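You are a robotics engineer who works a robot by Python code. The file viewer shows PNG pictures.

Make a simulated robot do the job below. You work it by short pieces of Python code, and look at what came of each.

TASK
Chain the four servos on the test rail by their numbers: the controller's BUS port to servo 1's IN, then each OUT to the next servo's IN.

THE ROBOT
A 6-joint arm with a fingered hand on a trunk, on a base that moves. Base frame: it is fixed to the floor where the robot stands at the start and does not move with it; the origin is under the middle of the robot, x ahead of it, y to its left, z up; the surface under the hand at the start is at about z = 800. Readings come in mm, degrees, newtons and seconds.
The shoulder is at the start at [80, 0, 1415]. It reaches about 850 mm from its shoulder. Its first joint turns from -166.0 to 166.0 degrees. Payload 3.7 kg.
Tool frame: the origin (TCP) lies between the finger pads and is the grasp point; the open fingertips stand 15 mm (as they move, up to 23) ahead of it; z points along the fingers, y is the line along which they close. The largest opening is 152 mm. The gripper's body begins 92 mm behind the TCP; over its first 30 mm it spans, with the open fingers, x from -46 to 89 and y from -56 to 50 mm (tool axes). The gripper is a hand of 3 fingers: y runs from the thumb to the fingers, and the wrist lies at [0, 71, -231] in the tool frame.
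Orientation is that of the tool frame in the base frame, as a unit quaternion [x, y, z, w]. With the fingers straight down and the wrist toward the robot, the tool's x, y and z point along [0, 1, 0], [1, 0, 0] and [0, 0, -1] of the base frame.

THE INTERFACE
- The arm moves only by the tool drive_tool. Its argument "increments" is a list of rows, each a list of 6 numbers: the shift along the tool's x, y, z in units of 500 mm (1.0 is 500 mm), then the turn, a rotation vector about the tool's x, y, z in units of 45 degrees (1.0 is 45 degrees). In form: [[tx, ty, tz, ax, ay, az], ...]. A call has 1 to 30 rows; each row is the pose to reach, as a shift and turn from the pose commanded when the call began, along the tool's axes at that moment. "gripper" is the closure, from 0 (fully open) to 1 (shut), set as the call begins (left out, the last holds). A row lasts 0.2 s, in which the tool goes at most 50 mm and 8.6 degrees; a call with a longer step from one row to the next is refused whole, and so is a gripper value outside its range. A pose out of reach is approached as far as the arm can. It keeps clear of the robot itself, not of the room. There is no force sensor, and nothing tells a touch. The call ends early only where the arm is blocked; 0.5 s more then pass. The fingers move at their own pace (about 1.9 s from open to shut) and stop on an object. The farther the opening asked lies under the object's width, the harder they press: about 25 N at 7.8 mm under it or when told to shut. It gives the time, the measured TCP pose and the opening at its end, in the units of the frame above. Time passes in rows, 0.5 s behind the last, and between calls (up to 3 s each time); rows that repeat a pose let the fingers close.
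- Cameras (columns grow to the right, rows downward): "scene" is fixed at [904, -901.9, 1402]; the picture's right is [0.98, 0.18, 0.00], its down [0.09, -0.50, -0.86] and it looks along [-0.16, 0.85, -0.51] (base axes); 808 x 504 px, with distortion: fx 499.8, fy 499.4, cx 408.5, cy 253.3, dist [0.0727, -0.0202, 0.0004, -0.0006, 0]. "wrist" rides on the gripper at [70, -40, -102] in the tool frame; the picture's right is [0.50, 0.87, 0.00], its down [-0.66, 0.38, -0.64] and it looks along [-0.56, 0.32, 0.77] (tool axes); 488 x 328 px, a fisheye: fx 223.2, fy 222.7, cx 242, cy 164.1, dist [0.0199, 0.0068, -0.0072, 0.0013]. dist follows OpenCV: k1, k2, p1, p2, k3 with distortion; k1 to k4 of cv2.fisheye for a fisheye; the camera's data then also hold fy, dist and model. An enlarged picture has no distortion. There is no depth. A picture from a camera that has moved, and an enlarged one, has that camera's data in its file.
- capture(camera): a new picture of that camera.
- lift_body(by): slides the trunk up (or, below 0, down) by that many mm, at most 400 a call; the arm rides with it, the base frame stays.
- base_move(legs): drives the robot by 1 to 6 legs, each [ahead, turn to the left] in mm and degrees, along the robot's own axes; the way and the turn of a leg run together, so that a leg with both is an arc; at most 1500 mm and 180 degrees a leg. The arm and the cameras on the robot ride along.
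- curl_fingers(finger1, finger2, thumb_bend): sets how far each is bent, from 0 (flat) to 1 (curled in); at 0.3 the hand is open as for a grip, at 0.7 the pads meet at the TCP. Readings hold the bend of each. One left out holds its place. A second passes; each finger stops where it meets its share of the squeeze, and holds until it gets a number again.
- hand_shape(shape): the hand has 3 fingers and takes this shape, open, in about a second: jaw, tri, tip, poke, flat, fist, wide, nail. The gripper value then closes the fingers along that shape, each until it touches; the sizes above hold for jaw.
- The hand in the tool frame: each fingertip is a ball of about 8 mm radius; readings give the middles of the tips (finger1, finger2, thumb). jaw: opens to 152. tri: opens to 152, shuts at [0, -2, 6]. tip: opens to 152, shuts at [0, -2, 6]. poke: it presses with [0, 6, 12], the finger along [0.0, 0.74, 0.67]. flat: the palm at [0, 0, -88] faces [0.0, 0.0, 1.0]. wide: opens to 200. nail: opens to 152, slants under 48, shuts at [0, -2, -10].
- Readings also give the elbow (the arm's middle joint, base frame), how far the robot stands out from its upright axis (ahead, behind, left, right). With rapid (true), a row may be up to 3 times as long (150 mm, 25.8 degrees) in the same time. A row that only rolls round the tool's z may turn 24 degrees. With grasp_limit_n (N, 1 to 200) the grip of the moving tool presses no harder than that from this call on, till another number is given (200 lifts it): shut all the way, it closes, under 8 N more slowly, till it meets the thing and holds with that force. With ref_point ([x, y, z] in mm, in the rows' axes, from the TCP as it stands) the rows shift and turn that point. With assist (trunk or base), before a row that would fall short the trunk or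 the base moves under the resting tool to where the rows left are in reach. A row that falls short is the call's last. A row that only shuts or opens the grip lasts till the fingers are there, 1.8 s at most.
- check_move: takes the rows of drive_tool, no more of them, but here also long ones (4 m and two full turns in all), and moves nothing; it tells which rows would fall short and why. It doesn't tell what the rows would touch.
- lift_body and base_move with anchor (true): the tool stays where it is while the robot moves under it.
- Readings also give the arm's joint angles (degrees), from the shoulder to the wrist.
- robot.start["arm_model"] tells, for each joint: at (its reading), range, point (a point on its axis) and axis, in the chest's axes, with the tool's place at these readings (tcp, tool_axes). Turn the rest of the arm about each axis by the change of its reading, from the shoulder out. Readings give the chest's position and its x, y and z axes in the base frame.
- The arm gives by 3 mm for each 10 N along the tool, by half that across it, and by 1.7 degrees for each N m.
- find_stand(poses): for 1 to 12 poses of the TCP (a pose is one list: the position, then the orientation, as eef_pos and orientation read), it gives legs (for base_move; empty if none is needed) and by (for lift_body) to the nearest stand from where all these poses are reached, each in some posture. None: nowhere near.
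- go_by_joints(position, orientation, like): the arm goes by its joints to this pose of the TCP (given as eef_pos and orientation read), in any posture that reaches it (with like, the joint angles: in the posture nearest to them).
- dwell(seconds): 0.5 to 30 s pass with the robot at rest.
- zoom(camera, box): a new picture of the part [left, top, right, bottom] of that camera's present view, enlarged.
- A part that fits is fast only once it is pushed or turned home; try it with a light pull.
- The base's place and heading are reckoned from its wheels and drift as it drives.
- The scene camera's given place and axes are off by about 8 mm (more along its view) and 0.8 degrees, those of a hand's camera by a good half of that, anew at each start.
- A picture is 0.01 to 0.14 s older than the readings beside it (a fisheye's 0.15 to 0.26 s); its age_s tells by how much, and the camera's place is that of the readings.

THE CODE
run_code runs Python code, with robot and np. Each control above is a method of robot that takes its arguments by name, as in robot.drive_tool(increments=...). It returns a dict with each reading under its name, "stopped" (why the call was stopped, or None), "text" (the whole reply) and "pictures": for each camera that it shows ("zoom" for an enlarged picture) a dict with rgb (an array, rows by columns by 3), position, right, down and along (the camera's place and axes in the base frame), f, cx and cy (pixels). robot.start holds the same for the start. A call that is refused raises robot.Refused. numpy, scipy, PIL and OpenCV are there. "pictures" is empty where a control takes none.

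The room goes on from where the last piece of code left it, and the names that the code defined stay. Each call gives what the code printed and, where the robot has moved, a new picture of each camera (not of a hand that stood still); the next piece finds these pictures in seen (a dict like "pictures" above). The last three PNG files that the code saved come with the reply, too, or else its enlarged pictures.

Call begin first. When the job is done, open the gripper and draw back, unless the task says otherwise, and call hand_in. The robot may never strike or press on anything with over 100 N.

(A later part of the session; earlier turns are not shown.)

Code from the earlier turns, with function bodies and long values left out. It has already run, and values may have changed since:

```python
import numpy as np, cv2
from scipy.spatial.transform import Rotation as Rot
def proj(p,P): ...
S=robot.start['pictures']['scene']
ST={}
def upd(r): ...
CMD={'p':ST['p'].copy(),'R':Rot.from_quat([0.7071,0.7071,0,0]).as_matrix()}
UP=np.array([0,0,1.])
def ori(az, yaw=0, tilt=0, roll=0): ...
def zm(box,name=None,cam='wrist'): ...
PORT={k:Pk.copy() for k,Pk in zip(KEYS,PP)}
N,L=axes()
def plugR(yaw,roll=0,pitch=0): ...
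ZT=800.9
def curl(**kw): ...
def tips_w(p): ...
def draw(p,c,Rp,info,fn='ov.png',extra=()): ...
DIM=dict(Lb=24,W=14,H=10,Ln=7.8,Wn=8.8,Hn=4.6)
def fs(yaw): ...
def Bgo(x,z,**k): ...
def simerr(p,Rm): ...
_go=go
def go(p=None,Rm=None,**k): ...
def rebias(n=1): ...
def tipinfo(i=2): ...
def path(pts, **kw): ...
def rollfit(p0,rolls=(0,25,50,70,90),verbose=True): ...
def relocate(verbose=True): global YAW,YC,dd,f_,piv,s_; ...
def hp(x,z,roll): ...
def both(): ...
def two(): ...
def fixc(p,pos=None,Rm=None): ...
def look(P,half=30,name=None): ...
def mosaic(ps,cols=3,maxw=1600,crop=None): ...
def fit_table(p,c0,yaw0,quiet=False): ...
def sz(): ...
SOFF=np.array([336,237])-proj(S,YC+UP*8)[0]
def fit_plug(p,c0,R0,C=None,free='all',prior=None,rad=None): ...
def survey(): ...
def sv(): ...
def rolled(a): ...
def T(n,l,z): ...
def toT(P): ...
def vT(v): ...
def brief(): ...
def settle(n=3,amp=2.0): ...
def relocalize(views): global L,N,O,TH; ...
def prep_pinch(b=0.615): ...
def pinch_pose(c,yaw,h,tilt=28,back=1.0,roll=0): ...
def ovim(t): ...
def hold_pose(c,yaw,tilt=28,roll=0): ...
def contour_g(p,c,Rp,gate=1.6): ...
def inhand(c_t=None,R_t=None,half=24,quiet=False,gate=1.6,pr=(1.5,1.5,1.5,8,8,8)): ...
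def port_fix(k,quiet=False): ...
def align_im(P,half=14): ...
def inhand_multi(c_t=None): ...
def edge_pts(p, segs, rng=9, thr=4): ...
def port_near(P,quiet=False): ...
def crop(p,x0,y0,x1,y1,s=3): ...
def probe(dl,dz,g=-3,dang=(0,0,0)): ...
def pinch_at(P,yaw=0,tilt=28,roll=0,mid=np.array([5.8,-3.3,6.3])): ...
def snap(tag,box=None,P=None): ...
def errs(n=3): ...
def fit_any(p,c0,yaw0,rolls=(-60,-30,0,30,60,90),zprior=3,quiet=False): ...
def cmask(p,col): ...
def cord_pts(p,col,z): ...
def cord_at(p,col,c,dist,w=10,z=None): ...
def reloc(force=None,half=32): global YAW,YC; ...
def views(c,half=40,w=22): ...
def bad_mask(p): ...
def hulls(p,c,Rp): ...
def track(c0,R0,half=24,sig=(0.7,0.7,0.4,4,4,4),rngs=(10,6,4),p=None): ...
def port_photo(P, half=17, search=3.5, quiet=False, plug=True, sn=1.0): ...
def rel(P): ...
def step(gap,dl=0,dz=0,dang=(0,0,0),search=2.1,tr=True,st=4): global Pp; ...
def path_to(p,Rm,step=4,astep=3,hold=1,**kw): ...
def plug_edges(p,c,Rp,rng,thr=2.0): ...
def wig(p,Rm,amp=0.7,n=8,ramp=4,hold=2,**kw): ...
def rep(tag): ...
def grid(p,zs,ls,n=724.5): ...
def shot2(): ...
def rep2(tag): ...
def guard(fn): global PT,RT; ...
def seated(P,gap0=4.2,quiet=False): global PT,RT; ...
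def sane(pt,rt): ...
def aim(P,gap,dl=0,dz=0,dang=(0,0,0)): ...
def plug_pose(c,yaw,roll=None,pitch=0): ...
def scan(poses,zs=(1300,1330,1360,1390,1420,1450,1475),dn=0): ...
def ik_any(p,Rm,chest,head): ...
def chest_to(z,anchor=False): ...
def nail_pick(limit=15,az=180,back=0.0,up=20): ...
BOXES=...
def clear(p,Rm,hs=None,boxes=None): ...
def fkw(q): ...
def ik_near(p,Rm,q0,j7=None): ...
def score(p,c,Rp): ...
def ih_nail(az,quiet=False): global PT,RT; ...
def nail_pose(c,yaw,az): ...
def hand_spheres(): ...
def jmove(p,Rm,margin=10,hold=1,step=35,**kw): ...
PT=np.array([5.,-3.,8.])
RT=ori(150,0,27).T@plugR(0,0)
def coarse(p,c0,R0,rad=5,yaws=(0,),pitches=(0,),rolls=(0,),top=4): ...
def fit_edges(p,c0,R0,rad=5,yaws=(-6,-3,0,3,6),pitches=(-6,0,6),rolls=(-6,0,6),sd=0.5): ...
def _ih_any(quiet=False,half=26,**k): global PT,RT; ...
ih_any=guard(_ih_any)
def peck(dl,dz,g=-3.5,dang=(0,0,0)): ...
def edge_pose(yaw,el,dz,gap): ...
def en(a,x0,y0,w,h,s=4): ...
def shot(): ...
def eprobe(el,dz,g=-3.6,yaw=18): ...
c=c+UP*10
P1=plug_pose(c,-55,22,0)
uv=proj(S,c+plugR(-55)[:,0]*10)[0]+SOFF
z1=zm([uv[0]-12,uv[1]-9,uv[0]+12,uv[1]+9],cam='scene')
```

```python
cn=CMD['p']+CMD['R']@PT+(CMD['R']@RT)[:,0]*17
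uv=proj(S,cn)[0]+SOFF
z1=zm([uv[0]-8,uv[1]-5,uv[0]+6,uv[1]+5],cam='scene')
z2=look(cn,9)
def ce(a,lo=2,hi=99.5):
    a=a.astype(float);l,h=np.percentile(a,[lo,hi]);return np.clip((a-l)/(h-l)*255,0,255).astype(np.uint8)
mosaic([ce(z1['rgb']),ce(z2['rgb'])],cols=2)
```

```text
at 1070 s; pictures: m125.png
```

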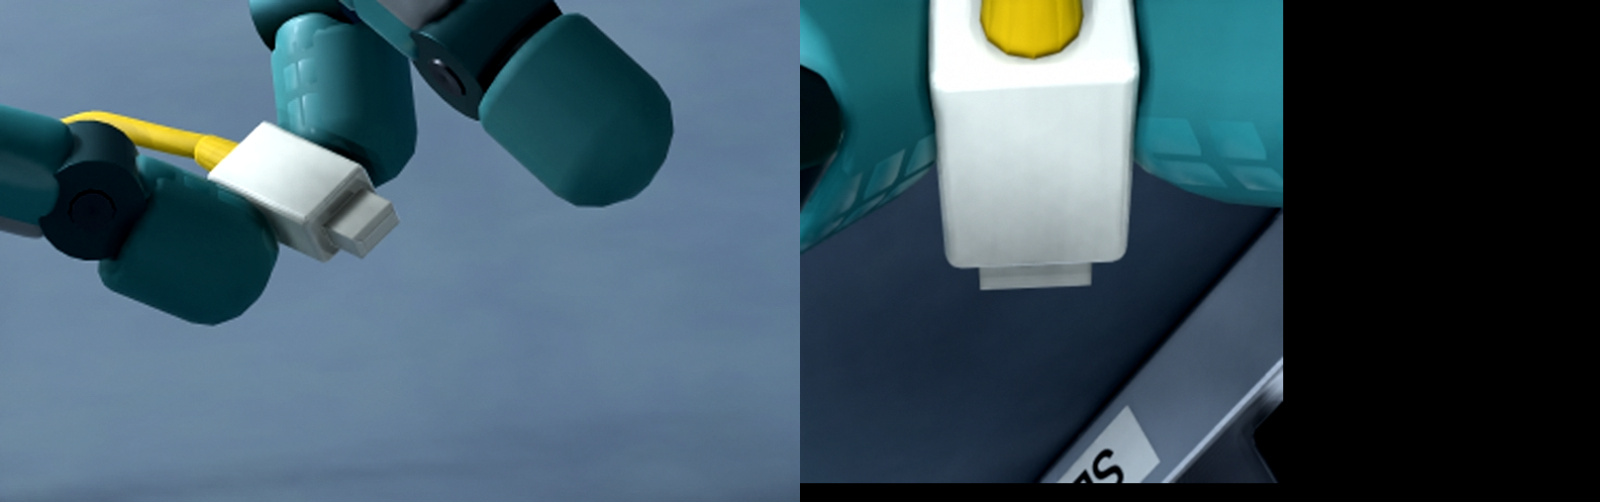

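```python
print(z1['rgb'].shape,z1['f'],z1['f']/np.linalg.norm(cn-z1['position']),DIM)
ims=[]
acc=np.mean([zm([uv[0]-8,uv[1]-5,uv[0]+6,uv[1]+5],cam='scene')['rgb'].astype(float) for _ in range(3)],0)
a=acc[150:280,290:420];mosaic([cv2.resize(ce(a,1,99.9),None,fx=7,fy=7,interpolation=cv2.INTER_CUBIC)],cols=1)
```

```text
(507, 808, 3) 8064.4 6.573593958695171 {'Lb': 24, 'W': 14, 'H': 10, 'Ln': 7.8, 'Wn': 8.8, 'Hn': 4.6}
at 1070 s; pictures: m126.png
```

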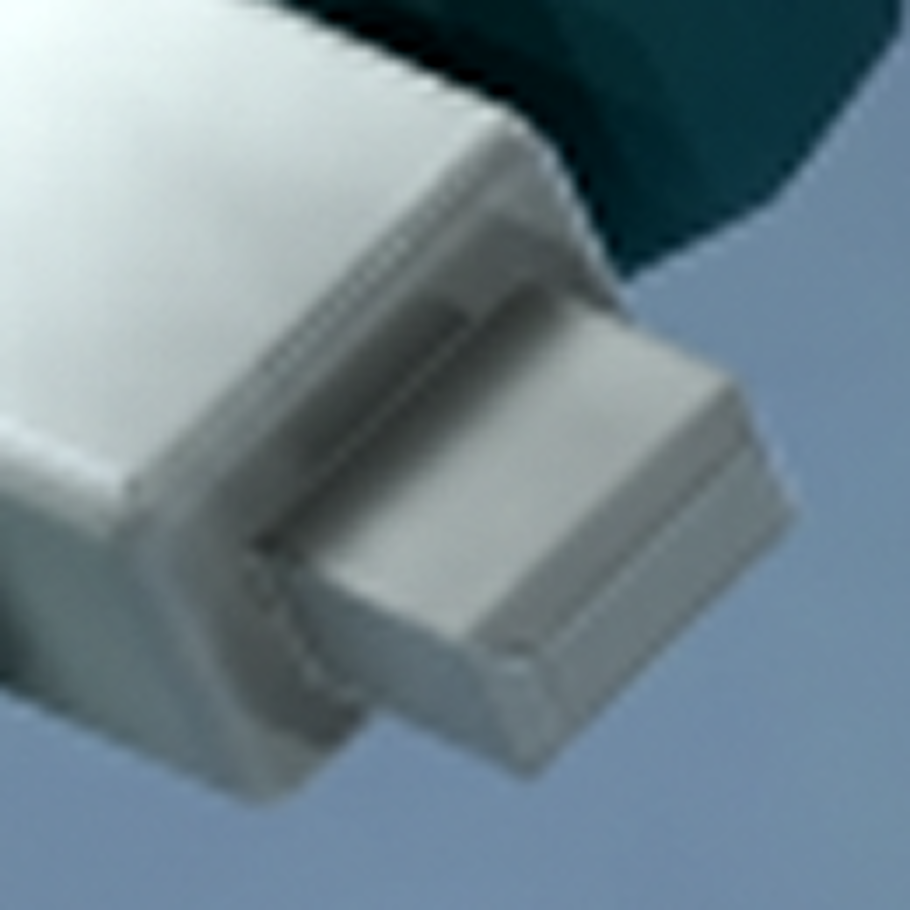

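```python
YC=T(590,-30,ZT+5);YAW=15
jmove(*plug_pose(YC+UP*40,YAW,0))
t=ih_any()
P2=plug_pose(YC+UP*4.5,YAW,0);X,r=hand_spheres();Y=toT(P2[0]+X@P2[1].T);print(np.round(Y[:,2]-ZT,1))
go(P2[0]+UP*8,P2[1],step=10,quiet=True)
go(P2[0]+UP*max(0,9.6-min(Y[[0,8],2]-ZT)),P2[1],step=3,hold=1)
curl(finger1=0.61,thumb_bend=0.61)
go(CMD['p']+UP*40,step=10,hold=1)
t=reloc()
mosaic([t[0]],cols=1)
```

```text
jmove rows 11 try 0 clear 25 q [ -42.   14.    0.   85.  -29. -114.  -33.]
in hand [ 2.32 -0.55  7.3 ] ang [14.45  1.81  0.58] rel [  0.96  -0.54 -20.43] score 86 0.016
[  9.3  22.9  40.2  65.3  69.8  78.5  90.9 100.5   8.3  21.7  38.9  64.3 124.9  90.2 246.9]
tcp(T) [590.3  -30.27 819.6 ] err [0.5  0.6  0.31] 0.28 deg q [ -42.7   14.9    0.    76.2  -28.7 -107.9  -30. ] open 11.2
tips [[21.5, 12.8, 6.1], [-98.8, 56.7, -13.8], [0.0, -22.5, 6.8]] [0.61, 0.0, 0.63]
tcp(T) [589.78 -31.04 858.3 ] err [-0.02 -0.16 -0.99] 0.24 deg q [ -42.6   14.6    0.    85.   -30.4 -115.3  -34.5] open 29.3
plug [585.41 -32.66 806.52] [-9.34 -1.3  -0.29] 0.024 1.0
at 1077 s; pictures: scene, wrist, m127.png
```

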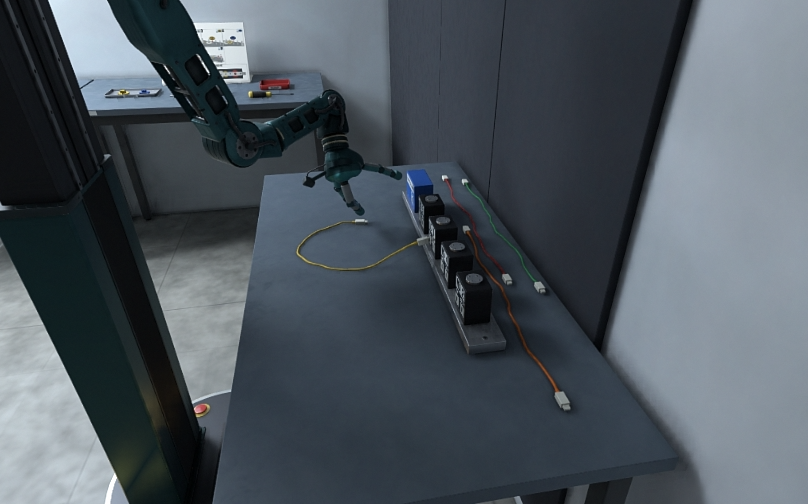

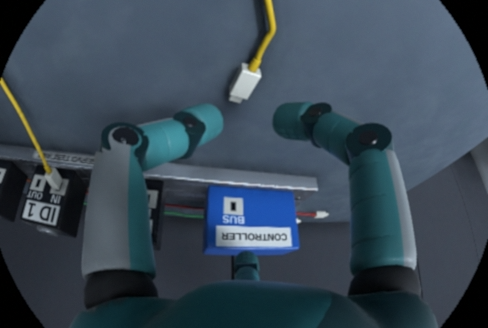

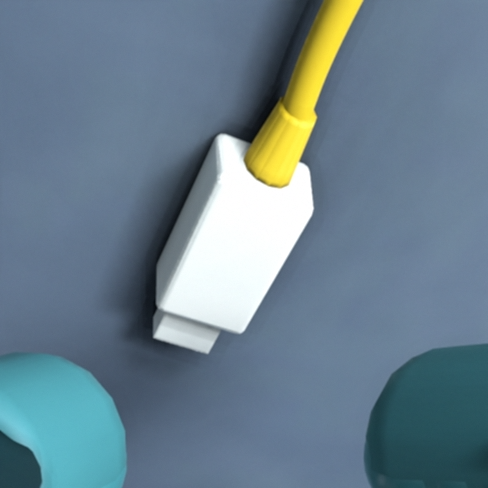

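```python
print({k:np.round(toT(v),1) for k,v in PORT.items()})
P1I=PORT['1IN']
poses=[pinch_at(P1I-N*33,0,tl) for tl in (22,28,34)]+[pinch_at(P1I-N*40+UP*35,0,28)]
scan(poses,zs=(1380,1400,1420,1450,1475,1500))
```

```text
{'BUS': array([724.5, -11.2, 846.1]), '3IN': array([ 724.5, -109. ,  846.1]), '3OUT': array([ 724.5, -143. ,  846.1]), '1IN': array([ 724.5, -223.8,  846.1]), '1OUT': array([ 724.5, -257.9,  846.1]), '4IN': array([ 724.5, -338.7,  846.1]), '4OUT': array([ 724.5, -372.7,  846.1]), '2IN': array([ 724.5, -453.4,  846.1]), '2OUT': array([ 724.5, -487.5,  846.1])}
1380 [(82, -106, -49), (87, -102, -45), (91, -97, -41), (95, -108, -50)]
1400 [(78, -102, -46), (83, -98, -43), (87, -94, -39), (92, -105, -47)]
1420 [(73, -99, -44), (78, -95, -40), (82, -90, -36), (88, -102, -45)]
1450 [(65, -93, -40), (71, -89, -36), (74, -85, -32), (81, -96, -41)]
1475 [(57, -87, -36), (63, -84, -33), (67, -80, -29), (75, -92, -38)]
1500 [(47, -81, -32), (54, -78, -29), (58, -74, -24), (68, -87, -35)]
at 1077 s; pictures: none, as the robot has not moved
```

```python
go(CMD['p']+UP*25,ori(150,10,28),quiet=True)
chest_to(1440)
jmove(*pinch_at(P1I-N*42+UP*35,0,28))
go(*pinch_at(P1I-N*36+UP*18,0,28),step=8,hold=2)
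Pm,t=seated(P1I)
SB1=[420,230,438,248]
mosaic([t[0],ovim(t),zm(SB1,cam='scene')],cols=3,maxw=1800)
```

```text
Traceback (most recent call last):
  File "code204", line 1, in <module>
    go(CMD['p']+UP*25,ori(150,10,28),quiet=True)
    ~~^^^^^^^^^^^^^^^^^^^^^^^^^^^^^^^^^^^^^^^^^^
  File "code27", line 12, in go
    if w>1: raise RuntimeError('not reachable in sim %.1f %s'%(w,q))
            ^^^^^^^^^^^^^^^^^^^^^^^^^^^^^^^^^^^^^^^^^^^^^^^^^^^^^^^^
RuntimeError: not reachable in sim 7.3 [ -45.8    10.91    0.     92.5   -33.67 -115.    -27.62]
at 1077 s; pictures: none, as the robot has not moved
```

```python
chest_to(1440)
jmove(*pinch_at(P1I-N*42+UP*35,0,28))
go(*pinch_at(P1I-N*36+UP*18,0,28),step=8,hold=2)
Pm,t=seated(P1I)
SB1=[420,230,438,248]
mosaic([t[0],ovim(t),zm(SB1,cam='scene')],cols=3,maxw=1800)
```

```text
tcp(T) [591.13 -31.99 896.4 ] err [0. 0. 0.] 0.00 deg q [ -42.7   14.6    0.    85.2  -30.4 -115.5  -34.6] open 29.3
chest [ 252.1 -167.7 1437.6]
Traceback (most recent call last):
  File "code205", line 2, in <module>
    jmove(*pinch_at(P1I-N*42+UP*35,0,28))
    ~~~~~^^^^^^^^^^^^^^^^^^^^^^^^^^^^^^^^
  File "code181", line 22, in jmove
    if ok is None: raise RuntimeError('no clear path')
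                   ^^^^^^^^^^^^^^^^^^^^^^^^^^^^^^^^^^^
RuntimeError: no clear path
at 1078 s; pictures: scene, wrist
```

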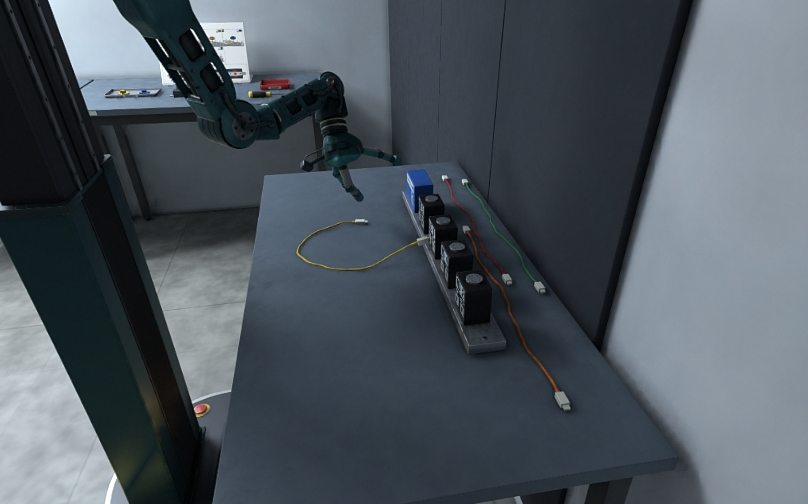

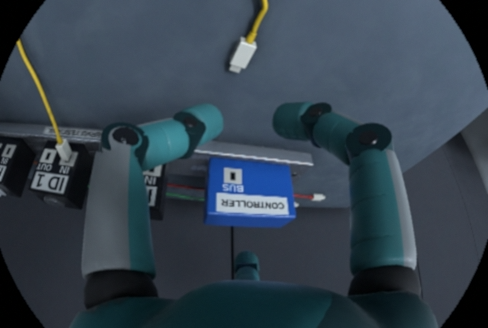

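```python
_go(CMD['p']+N*25-UP*10,ori(150,10,26),hold=1)
jmove(*pinch_at(P1I-N*42+UP*35,0,28))
go(*pinch_at(P1I-N*36+UP*18,0,28),step=8,hold=2)
Pm,t=seated(P1I)
SB1=[420,230,438,248]
mosaic([t[0],ovim(t),zm(SB1,cam='scene')],cols=3,maxw=1800)
```

```text
tcp(T) [614.64 -30.3  887.5 ] err [-1.49  1.69  1.1 ] 0.34 deg q [ -42.6   15.6    0.    80.3  -31.5 -109.9  -26.4] open 29.3
jmove rows 7 try 0 clear 16 q [-13.  12.   0.  85. -34. -99. -43.]
tcp(T) [ 690.16 -223.42  873.3 ] err [-1.27  0.46  0.5 ] 0.29 deg q [-13.2  13.    0.   80.3 -34.2 -95.8 -40.8] open 29.3
port [ 725.6  -225.34  845.21] centre-port [-16.48  -0.32  -2.02] nose-port [ 3.15 -0.05  0.6 ] [ 0.79 89.23  7.59] score 158
at 1082 s; pictures: scene, wrist, m128.png
```

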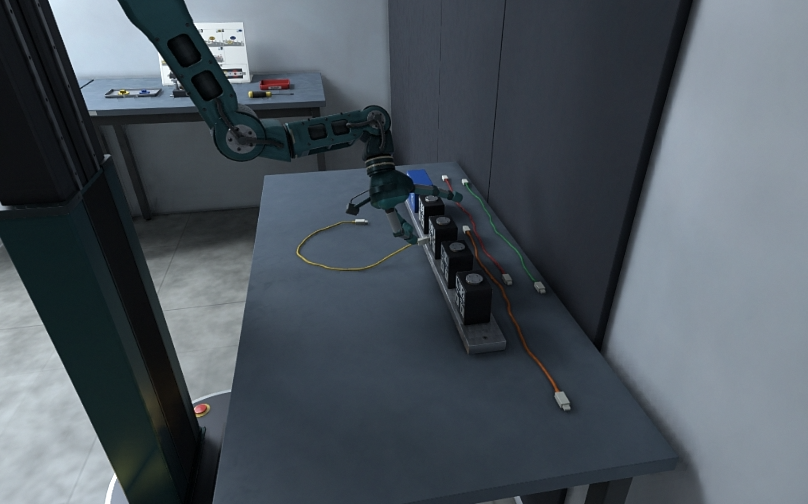

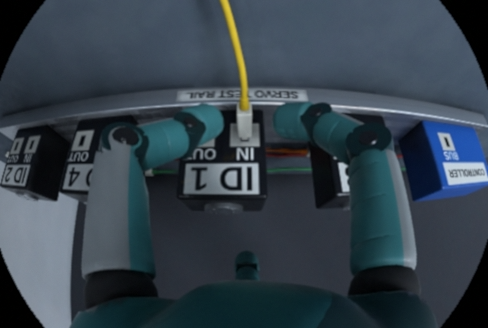

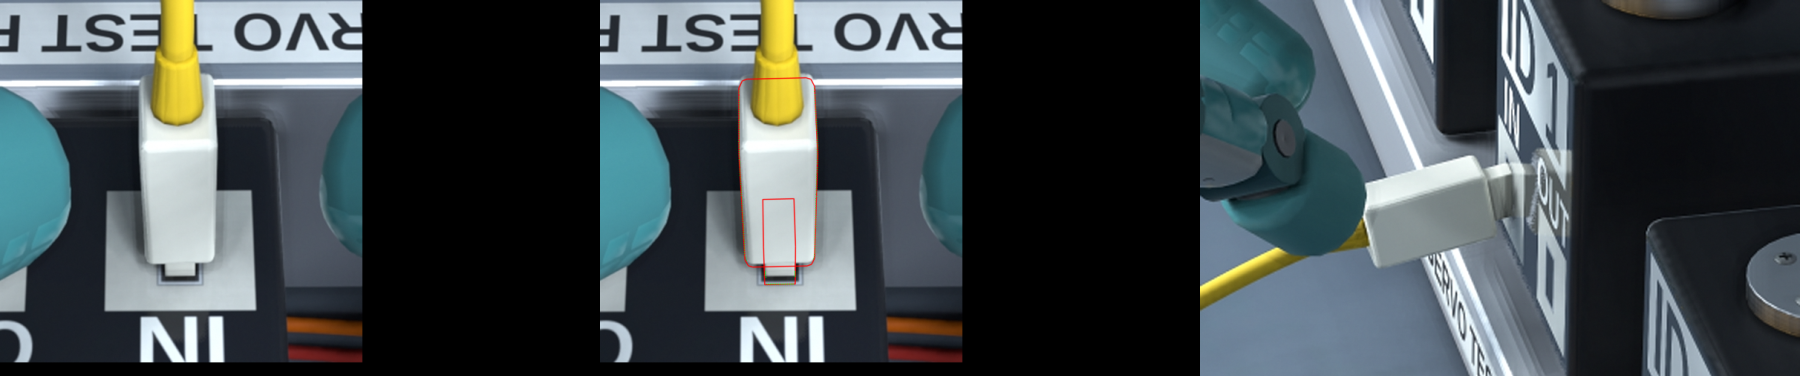

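```python
Pp=Pm.copy();SB=SB1
_,c,Rp,_=t;f=Rp[:,0];Q=c-f*19
print(vT(Q-Pp))
curl(finger1=0.635,thumb_bend=0.635)
go(*pinch_at(Q+UP*10,0,28),step=5,quiet=True);go(*pinch_at(Q,0,28),step=4,hold=2)
A=[];B=[];REC=[]
def shot():
    s=zm(SB,cam='scene');w=look(Pp-N*16,24);REC.append((s,w,ST['p'].copy(),CMD['p'].copy()))
    A.append(crop(s,130,90,530,490,1.2));B.append(w['rgb'][4:484,4:484])
rep('open')
upd(robot.drive_tool(increments=[[0]*6],grasp_limit_n=40))
curl(finger1=0.685,thumb_bend=0.685);rep('closed')
mosaic(A+B,cols=4,maxw=1920)
```

```text
[-35.31  -0.58  -4.53]
tips [[18.8, 10.8, 5.8], [-98.8, 56.7, -13.8], [0.4, -22.3, 5.9]] [0.63, 0.0, 0.62]
tcp(T) [ 692.97 -225.05  849.3 ] err [-0.25  0.91 -0.08] 0.29 deg q [-12.9  13.8   0.   74.1 -34.  -91.1 -38. ] open 22.7
open [-0.25  0.91 -0.08] [18.8, 10.8, 5.8] [0.4, -22.3, 5.9]
tips [[11.5, 5.8, 6.7], [-98.8, 56.7, -13.8], [-0.4, -11.6, 6.0]] [0.68, 0.0, 0.68]
closed [-0.29  0.82 -0.28] [11.5, 5.8, 6.7] [-0.4, -11.6, 6.0]
at 1086 s; pictures: scene, wrist, m129.png
```

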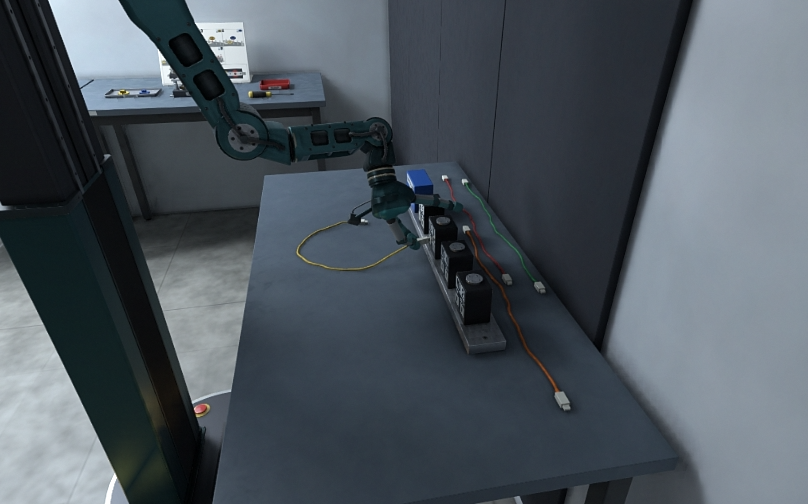

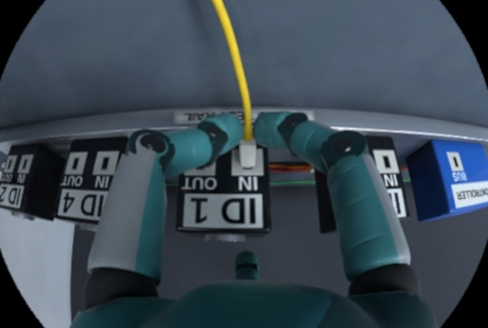

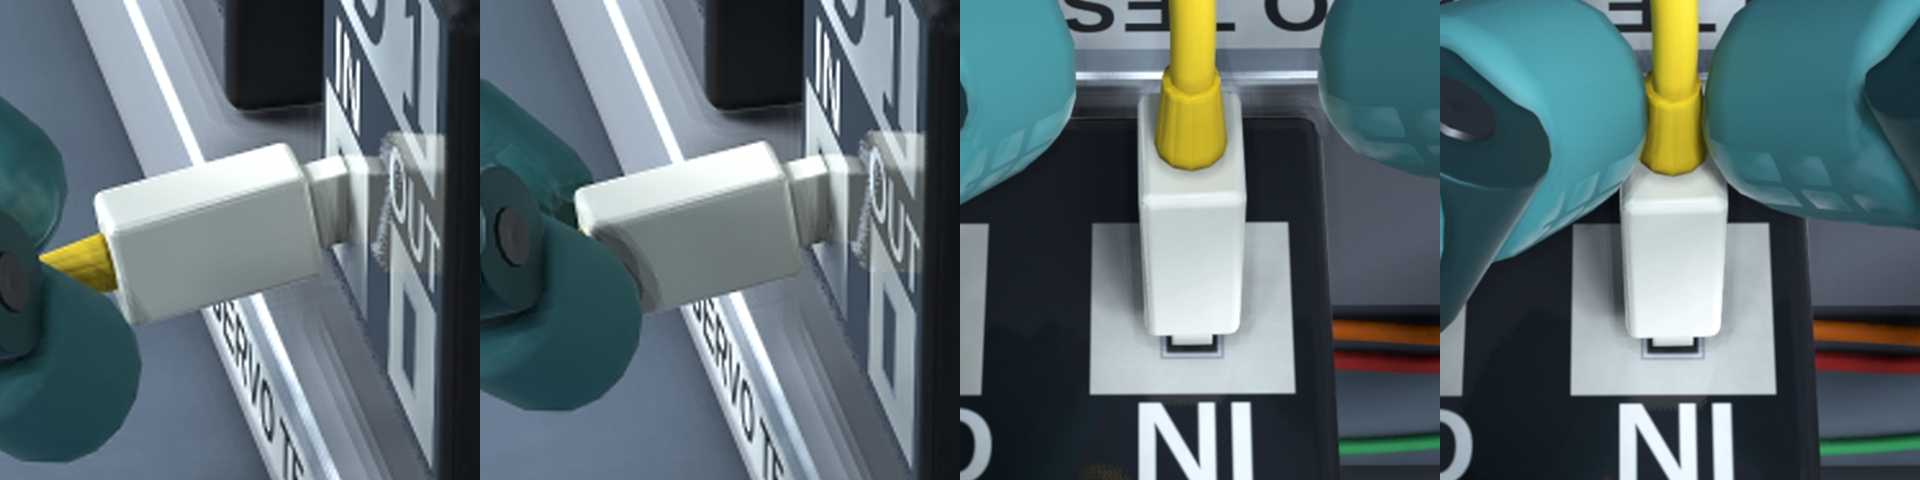

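```python
A=[];B=[]
curl(finger1=0.695,thumb_bend=0.695)
p0=CMD['p'].copy();R0=CMD['R'].copy()
path_to(p0+N*3.0,R0,step=1.5);rep('touch')
path_to(p0+N*3.0+UP*4.4,R0,step=1.2);rep('level')
wig(p0+N*6.0+UP*4.4,R0,amp=0.5);rep('push6')
wig(p0+N*8.5+UP*4.4,R0,amp=0.5);rep('push8.5')
mosaic(A+B,cols=4,maxw=1920)
```

```text
tips [[8.9, 4.4, 5.1], [-98.8, 56.7, -13.8], [-0.2, -10.8, 4.2]] [0.7, 0.0, 0.67]
touch [-3.65 -0.11 -0.48] [10.6, 7.8, 8.2] [0.0, -8.7, 6.9]
level [-3.82  0.27  0.32] [10.1, 6.1, 7.3] [0.0, -8.9, 7.9]
push6 [-2.61  0.35  0.92] [11.6, 7.2, 8.5] [0.3, -11.8, 5.8]
push8.5 [-3.07  1.17  0.32] [12.0, 7.1, 8.5] [0.3, -11.8, 5.8]
at 1094 s; pictures: scene, wrist, m130.png
```

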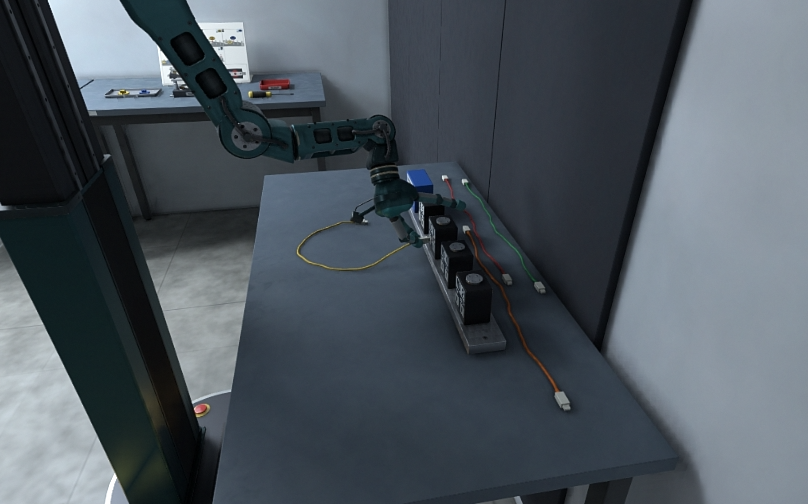

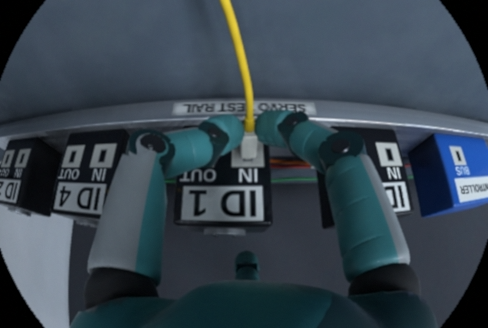

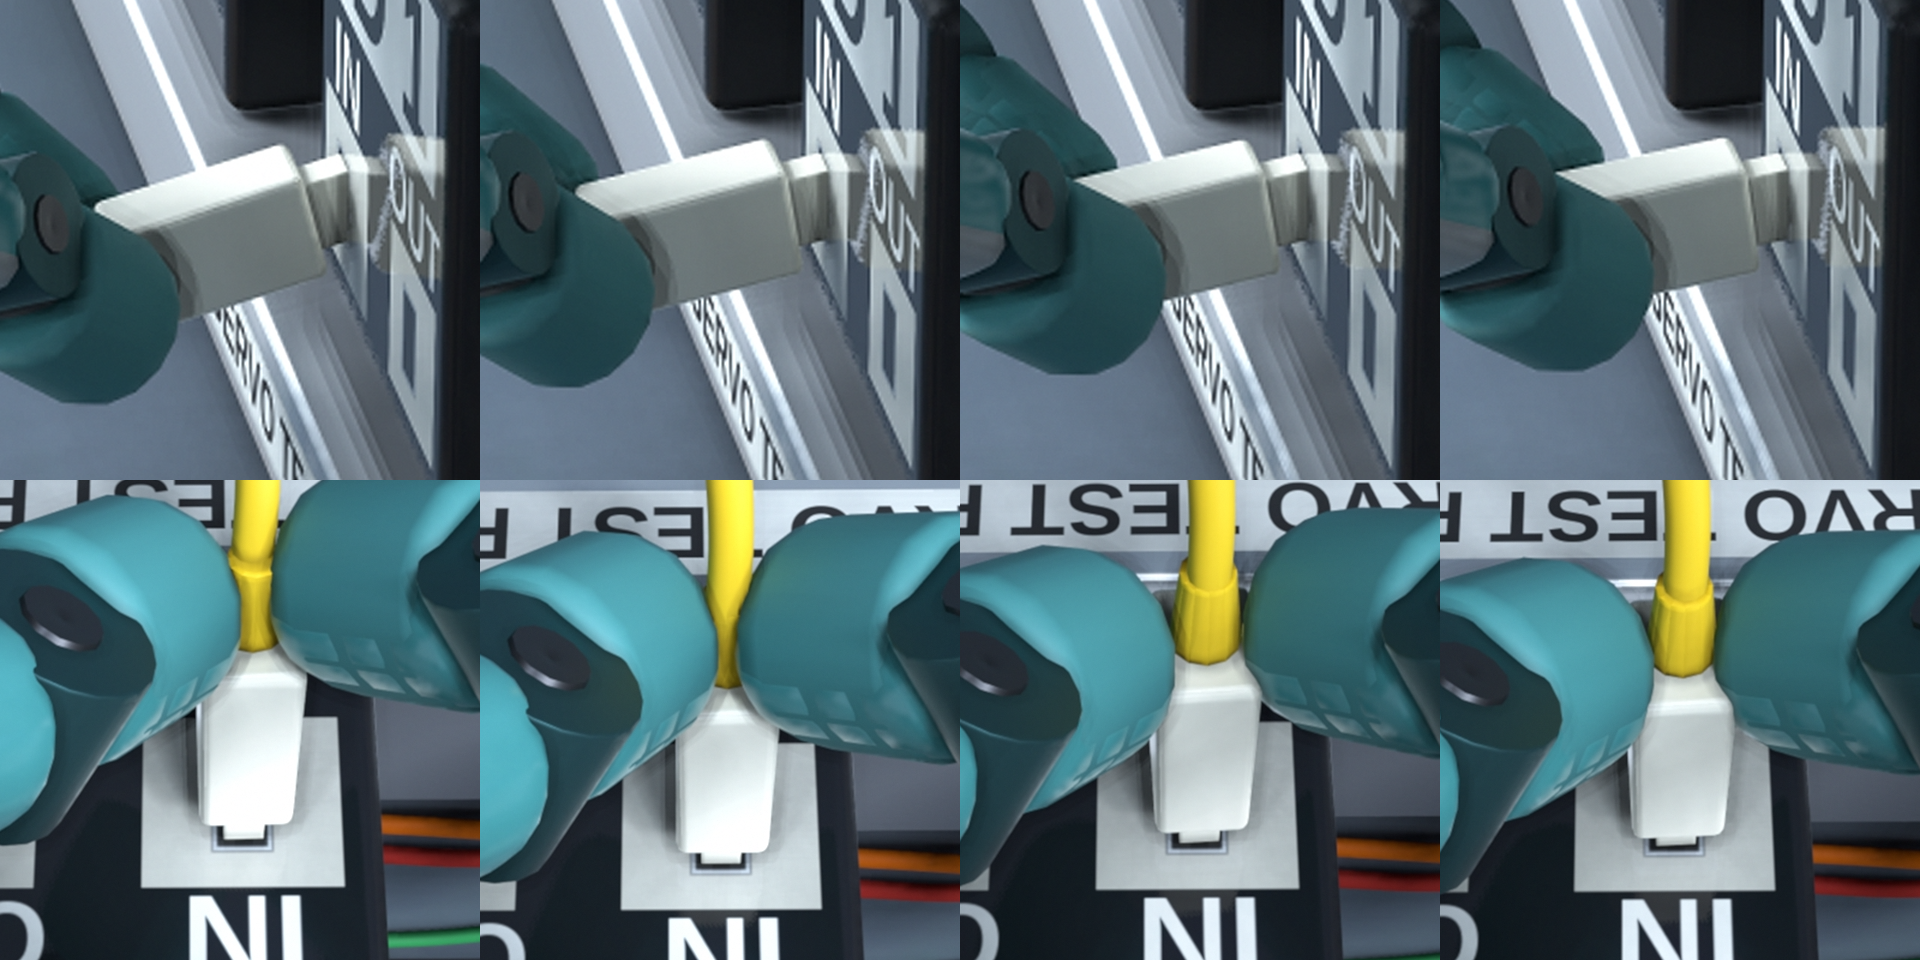

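```python
def errs(): 
    rv=np.degrees(Rot.from_matrix(ST['R']@CMD['R'].T).as_rotvec());return np.round(vT(ST['p']-CMD['p']),2),np.round(vT(rv),2)
print(errs(),ST['q'])
pp0=CMD['p'].copy()
for k in range(3):
    path_to(pp0+N*0.3*(k%2),R0,hold=1);print(errs())
for d in (2,4,6,9):
    path_to(pp0-N*d,R0,hold=1);print(d,errs(),ST['r']['fingertips'][0],ST['r']['fingertips'][2])
for k in range(3):
    path_to(pp0-N*(9+0.5*(k%2)),R0,hold=1);print(errs())
print(ST['r']['text'])
```

```text
(array([-3.07,  1.17,  0.32]), array([ 0.12,  0.08, -0.1 ])) [-12.6  15.    0.   73.2 -34.  -91.4 -38.5]
(array([-3.07,  1.17,  0.32]), array([ 0.12,  0.08, -0.1 ]))
(array([-3.37,  1.17,  0.32]), array([ 0.12,  0.08, -0.1 ]))
(array([-3.11,  1.08,  0.32]), array([ 0.12,  0.08, -0.1 ]))
2 (array([-1.43,  1.09,  0.72]), array([ 0.05, -0.11, -0.23])) [12.0, 7.1, 8.5] [0.3, -11.8, 5.8]
4 (array([-0.64,  1.56,  1.12]), array([ 0.  , -0.21, -0.24])) [12.0, 7.1, 8.5] [0.3, -11.8, 5.8]
6 (array([-2.07,  0.75,  0.82]), array([ 0.12, -0.16, -0.1 ])) [9.0, 5.3, 7.0] [0.1, -10.1, 5.3]
9 (array([-1.14,  2.31,  0.42]), array([ 0.05, -0.11, -0.23])) [9.0, 5.3, 7.0] [0.1, -10.1, 5.3]
(array([-1.24,  2.34,  0.32]), array([ 0.05, -0.11, -0.23]))
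(array([-1.11,  2.49,  0.22]), array([ 0.05, -0.27,  0.  ]))
(array([-1.39,  2.51,  0.52]), array([ 0.02, -0.12, -0.12]))
time_s: 1100.7
eef_pos: [729.7, 44.7, 854.3]
orientation: [0.075, 0.967, 0.105, 0.219]
opening: 2.5
shape: fingers
bend: [0.69, 0.0, 0.68]
fingertips: [[9.0, 5.3, 7.0], [-98.8, 56.7, -13.8], [0.1, -10.1, 5.3]]
joint angles: [-12.9, 13.6, 0.0, 75.5, -34.0, -92.2, -38.7]
elbow: [419.7, -75.5, 1114.4]
joints allow a turn about the tool's z of: [220.0, -110.0]
trunk travel left (down, up): [-799.0, 41.0]
robot x, y, heading: [252.2, -163.2, 21.2]
stands out: [629.0, 268.0, 304.0, 304.0]
chest position: [251.5, -168.3, 1437.2]
chest axes: [[0.9316, 0.3634, 0.0001], [-0.3634, 0.9316, -0.0001], [-0.0001, 0.0, 1.0]]
at 1101 s; pictures: scene, wrist
```

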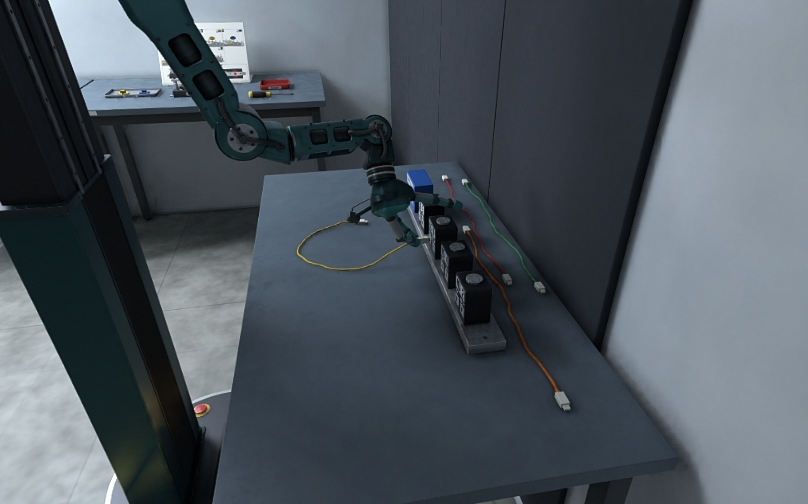

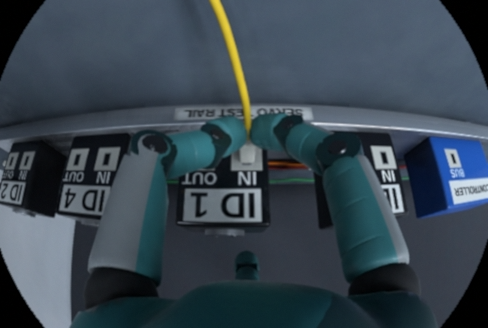

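```python
curl(finger1=0.6,thumb_bend=0.6)
go(CMD['p']+UP*25-N*3,step=6,hold=1,quiet=True)
Pm,t=seated(P1I);Pp=Pm.copy();TY2=t
go(CMD['p']+UP*10-N*10,ori(180,0,30),hold=1)
upd(robot.curl_fingers(finger1=0.0,finger2=0.0));curl(finger1=0.0,finger2=0.0,thumb_bend=0.68);upd(robot.dwell(seconds=0.5))
TT=np.array(ST['r']['fingertips'][2]);print(TT)
def thumb_at(P,tilt=30,yaw=0):
    Rm=ori(180,yaw,tilt);return P-Rm@TT,Rm
BXS=[BOXES[0],BOXES[1],((724,-40,0),(778,66,897)),((724,-512,0),(778,-92,902)),BOXES[3]]
X,r=hand_spheres()
for tl in (28,32,36):
    P_=thumb_at(Pp-N*31+UP*10,tl);print(tl,[round(float(clear(*P_,(X[i:i+1],r[i:i+1]),BXS)),1) for i in range(len(r))],simerr(*P_))
mosaic([t[0],ovim(t),zm(SB1,cam='scene')],cols=3,maxw=1800)
```

```text
tips [[22.2, 13.2, 6.1], [-98.8, 56.7, -13.8], [0.3, -26.3, 6.0]] [0.61, 0.0, 0.59]
port [ 725.66 -225.79  846.77] centre-port [-16.71  -0.22  -1.69] nose-port [ 2.96 -0.03  0.62] [ 0.54 88.69  6.68] score 161
tcp(T) [ 678.5  -225.54  889.4 ] err [-1.22  0.42  0.62] 0.26 deg q [-16.4   4.9   0.   90.1 -47.  -82.5 -61.4] open 31.6
tips [[99.6, 56.6, -11.9], [-98.8, 56.7, -13.8], [-0.8, -8.7, 3.4]] [0.01, 0.0, 0.69]
[ 0.1 -7.8  2.8]
28 [12.1, 32.8, 57.0, 81.5, 5.9, 11.7, 21.1, 31.8, 19.3, 26.3, 35.1, 47.8, 51.0, 98.9, 157.9] (3.364097219068815e-13, array([-16.78,   9.53,   0.  ,  78.59, -46.98, -79.54, -57.54]))
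32 [5.6, 26.6, 51.0, 75.9, 11.3, 15.7, 23.5, 35.0, 19.3, 27.3, 37.3, 51.2, 54.8, 90.8, 161.5] (5.30695264653627e-13, array([-17.47,   7.35,   0.  ,  79.68, -48.99, -76.8 , -53.31]))
36 [-0.7, 20.5, 44.9, 70.2, 16.3, 19.3, 25.7, 38.5, 19.3, 28.2, 39.5, 54.5, 58.5, 82.4, 165.3] (1.5468468896906725e-13, array([-18.18,   5.38,   0.  ,  80.19, -51.35, -74.03, -48.6 ]))
at 1107 s; pictures: scene, wrist, m131.png
```

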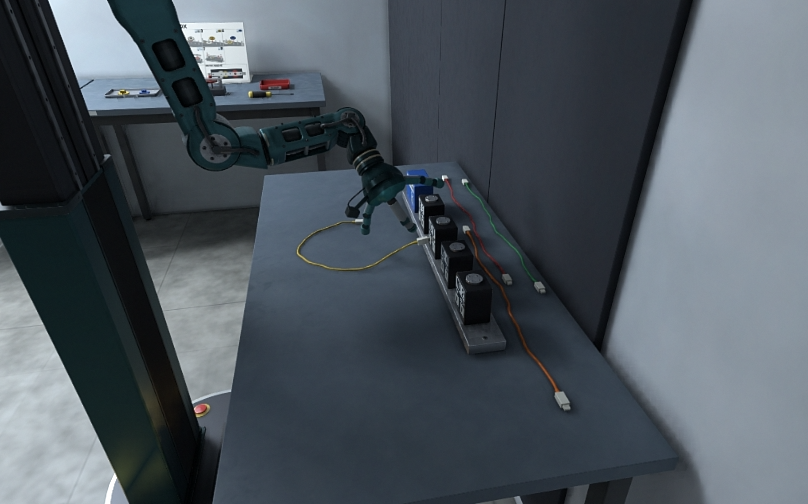

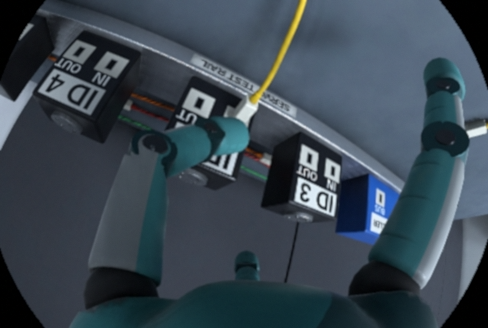

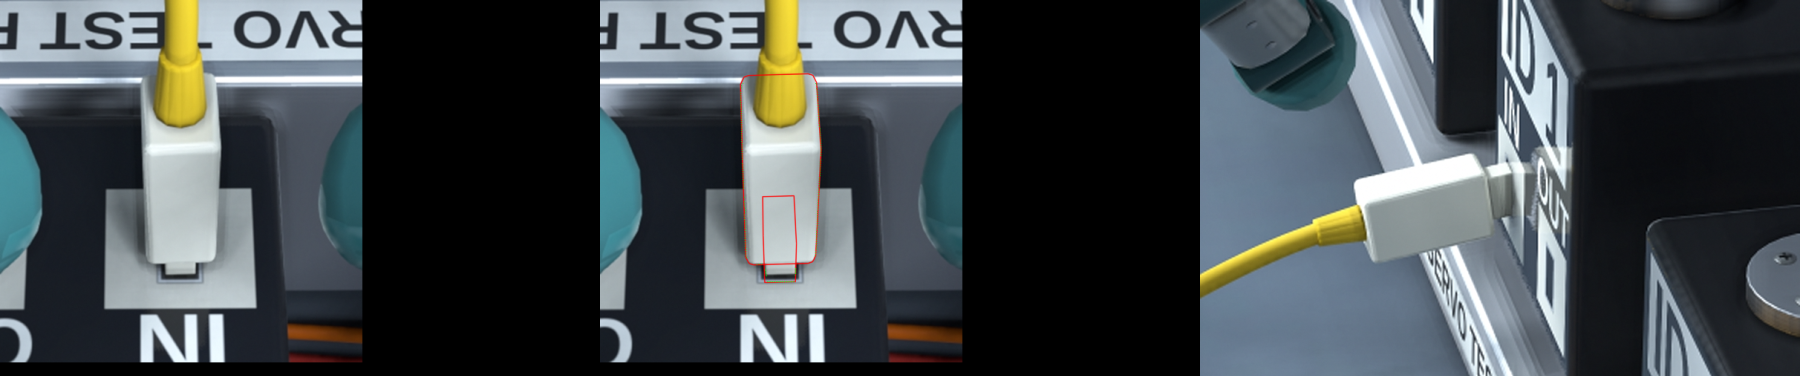

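```python
curl(finger1=0.45)
TT=np.array(ST['r']['fingertips'][2])
go(*thumb_at(Pp-N*42+UP*18,31),step=6,quiet=True);go(*thumb_at(Pp-N*42+UP*7.0-L*0.2,31),step=4,hold=2,quiet=True)
A=[];B=[]
def rep(tag): print(tag,errs(),ST['r']['fingertips'][2]);shot()
rep('free')
p0=CMD['p'].copy();R0=CMD['R'].copy()
path_to(p0+N*7,R0,step=2);rep('7')
path_to(p0+N*9+UP*1.5,R0,step=1);rep('9')
mosaic(A+B,cols=3,maxw=1920)
```

```text
tips [[63.2, 36.2, 8.0], [-98.8, 56.7, -13.8], [0.1, -10.4, 3.8]] [0.36, 0.0, 0.68]
free (array([-2.08,  1.71,  0.62]), array([-0.09, -0.28,  0.03])) [-0.4, -11.8, 7.6]
7 (array([-5.58, -1.16, -0.68]), array([-0.29,  0.16, -0.3 ])) [1.2, -11.3, 5.6]
9 (array([-0.99,  0.89,  1.42]), array([-0.06, -0.26, -0.1 ])) [0.4, -19.3, 5.0]
at 1114 s; pictures: scene, wrist, m132.png
```

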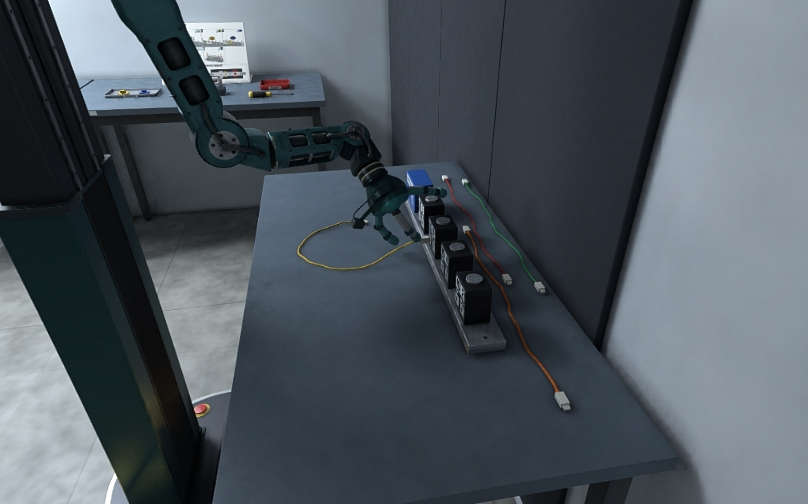

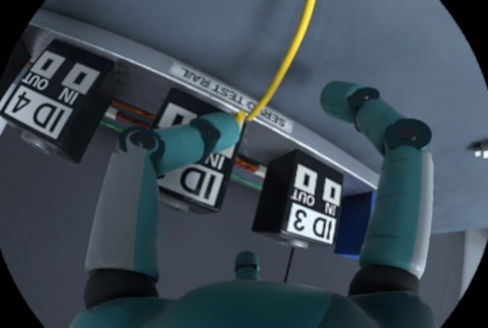

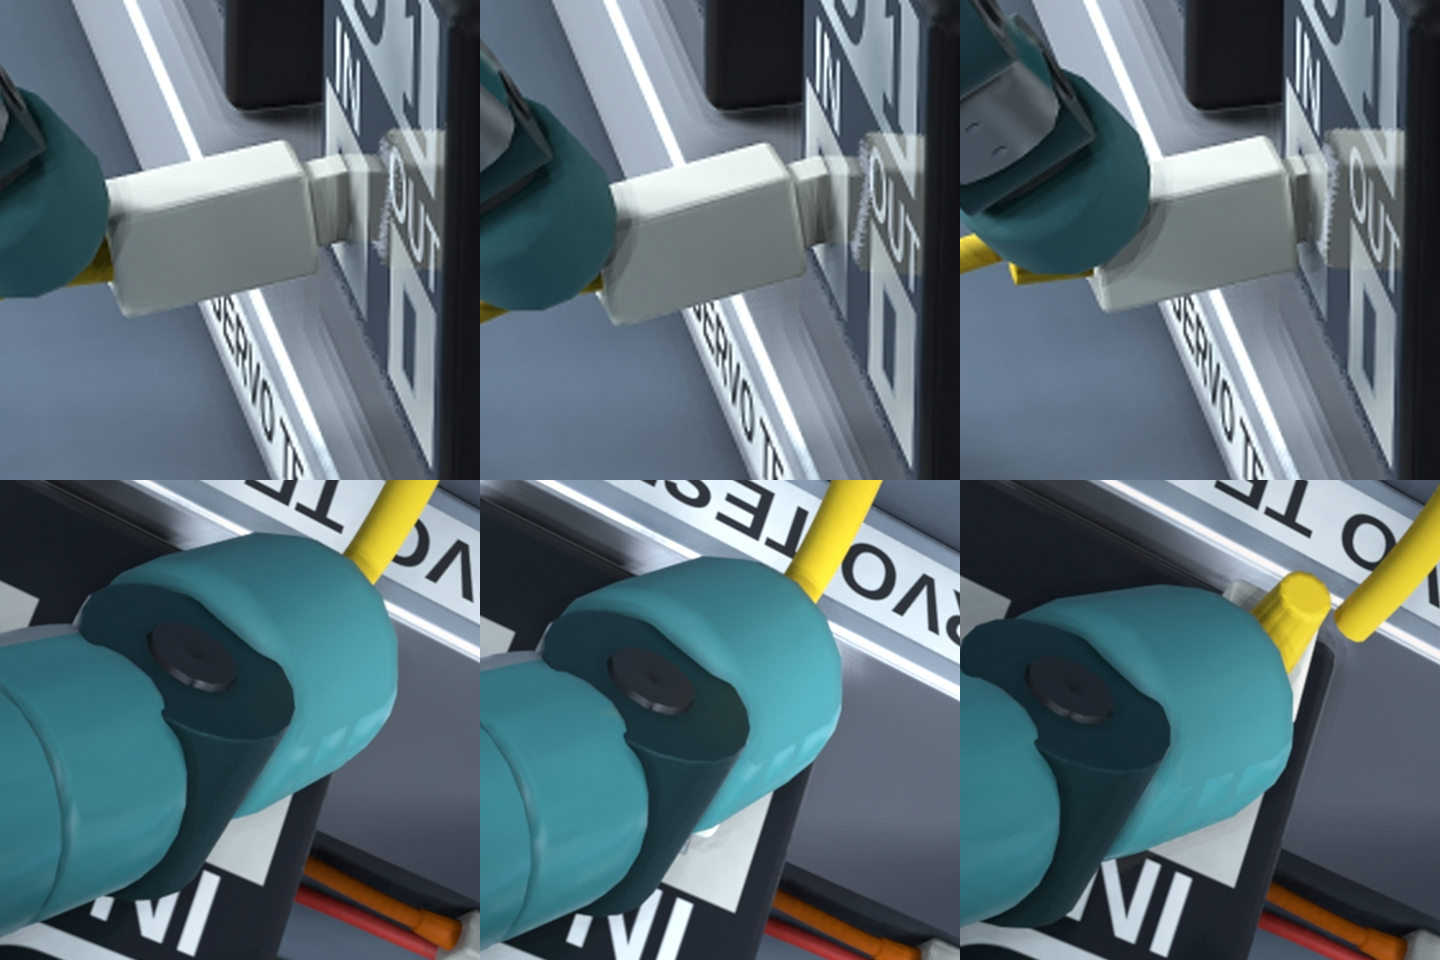

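```python
A=[];B=[]
rep('now')
go(CMD['p']-N*6+UP*8-L*3,step=3,hold=1,quiet=True);rep('back')
go(CMD['p']+UP*14-L*20,step=6,hold=1,quiet=True);rep('away')
mosaic(A+B,cols=3,maxw=1920)
```

```text
now (array([-0.99,  0.89,  1.42]), array([-0.06, -0.26, -0.1 ])) [0.4, -19.3, 5.0]
back (array([ 0.33,  0.14, -0.38]), array([ 0.02, -0.3 ,  0.06])) [0.1, -12.6, 5.4]
away (array([-1.06,  0.83,  0.12]), array([ 0.02, -0.3 ,  0.06])) [0.3, -12.4, 6.0]
at 1117 s; pictures: scene, wrist, m133.png
```

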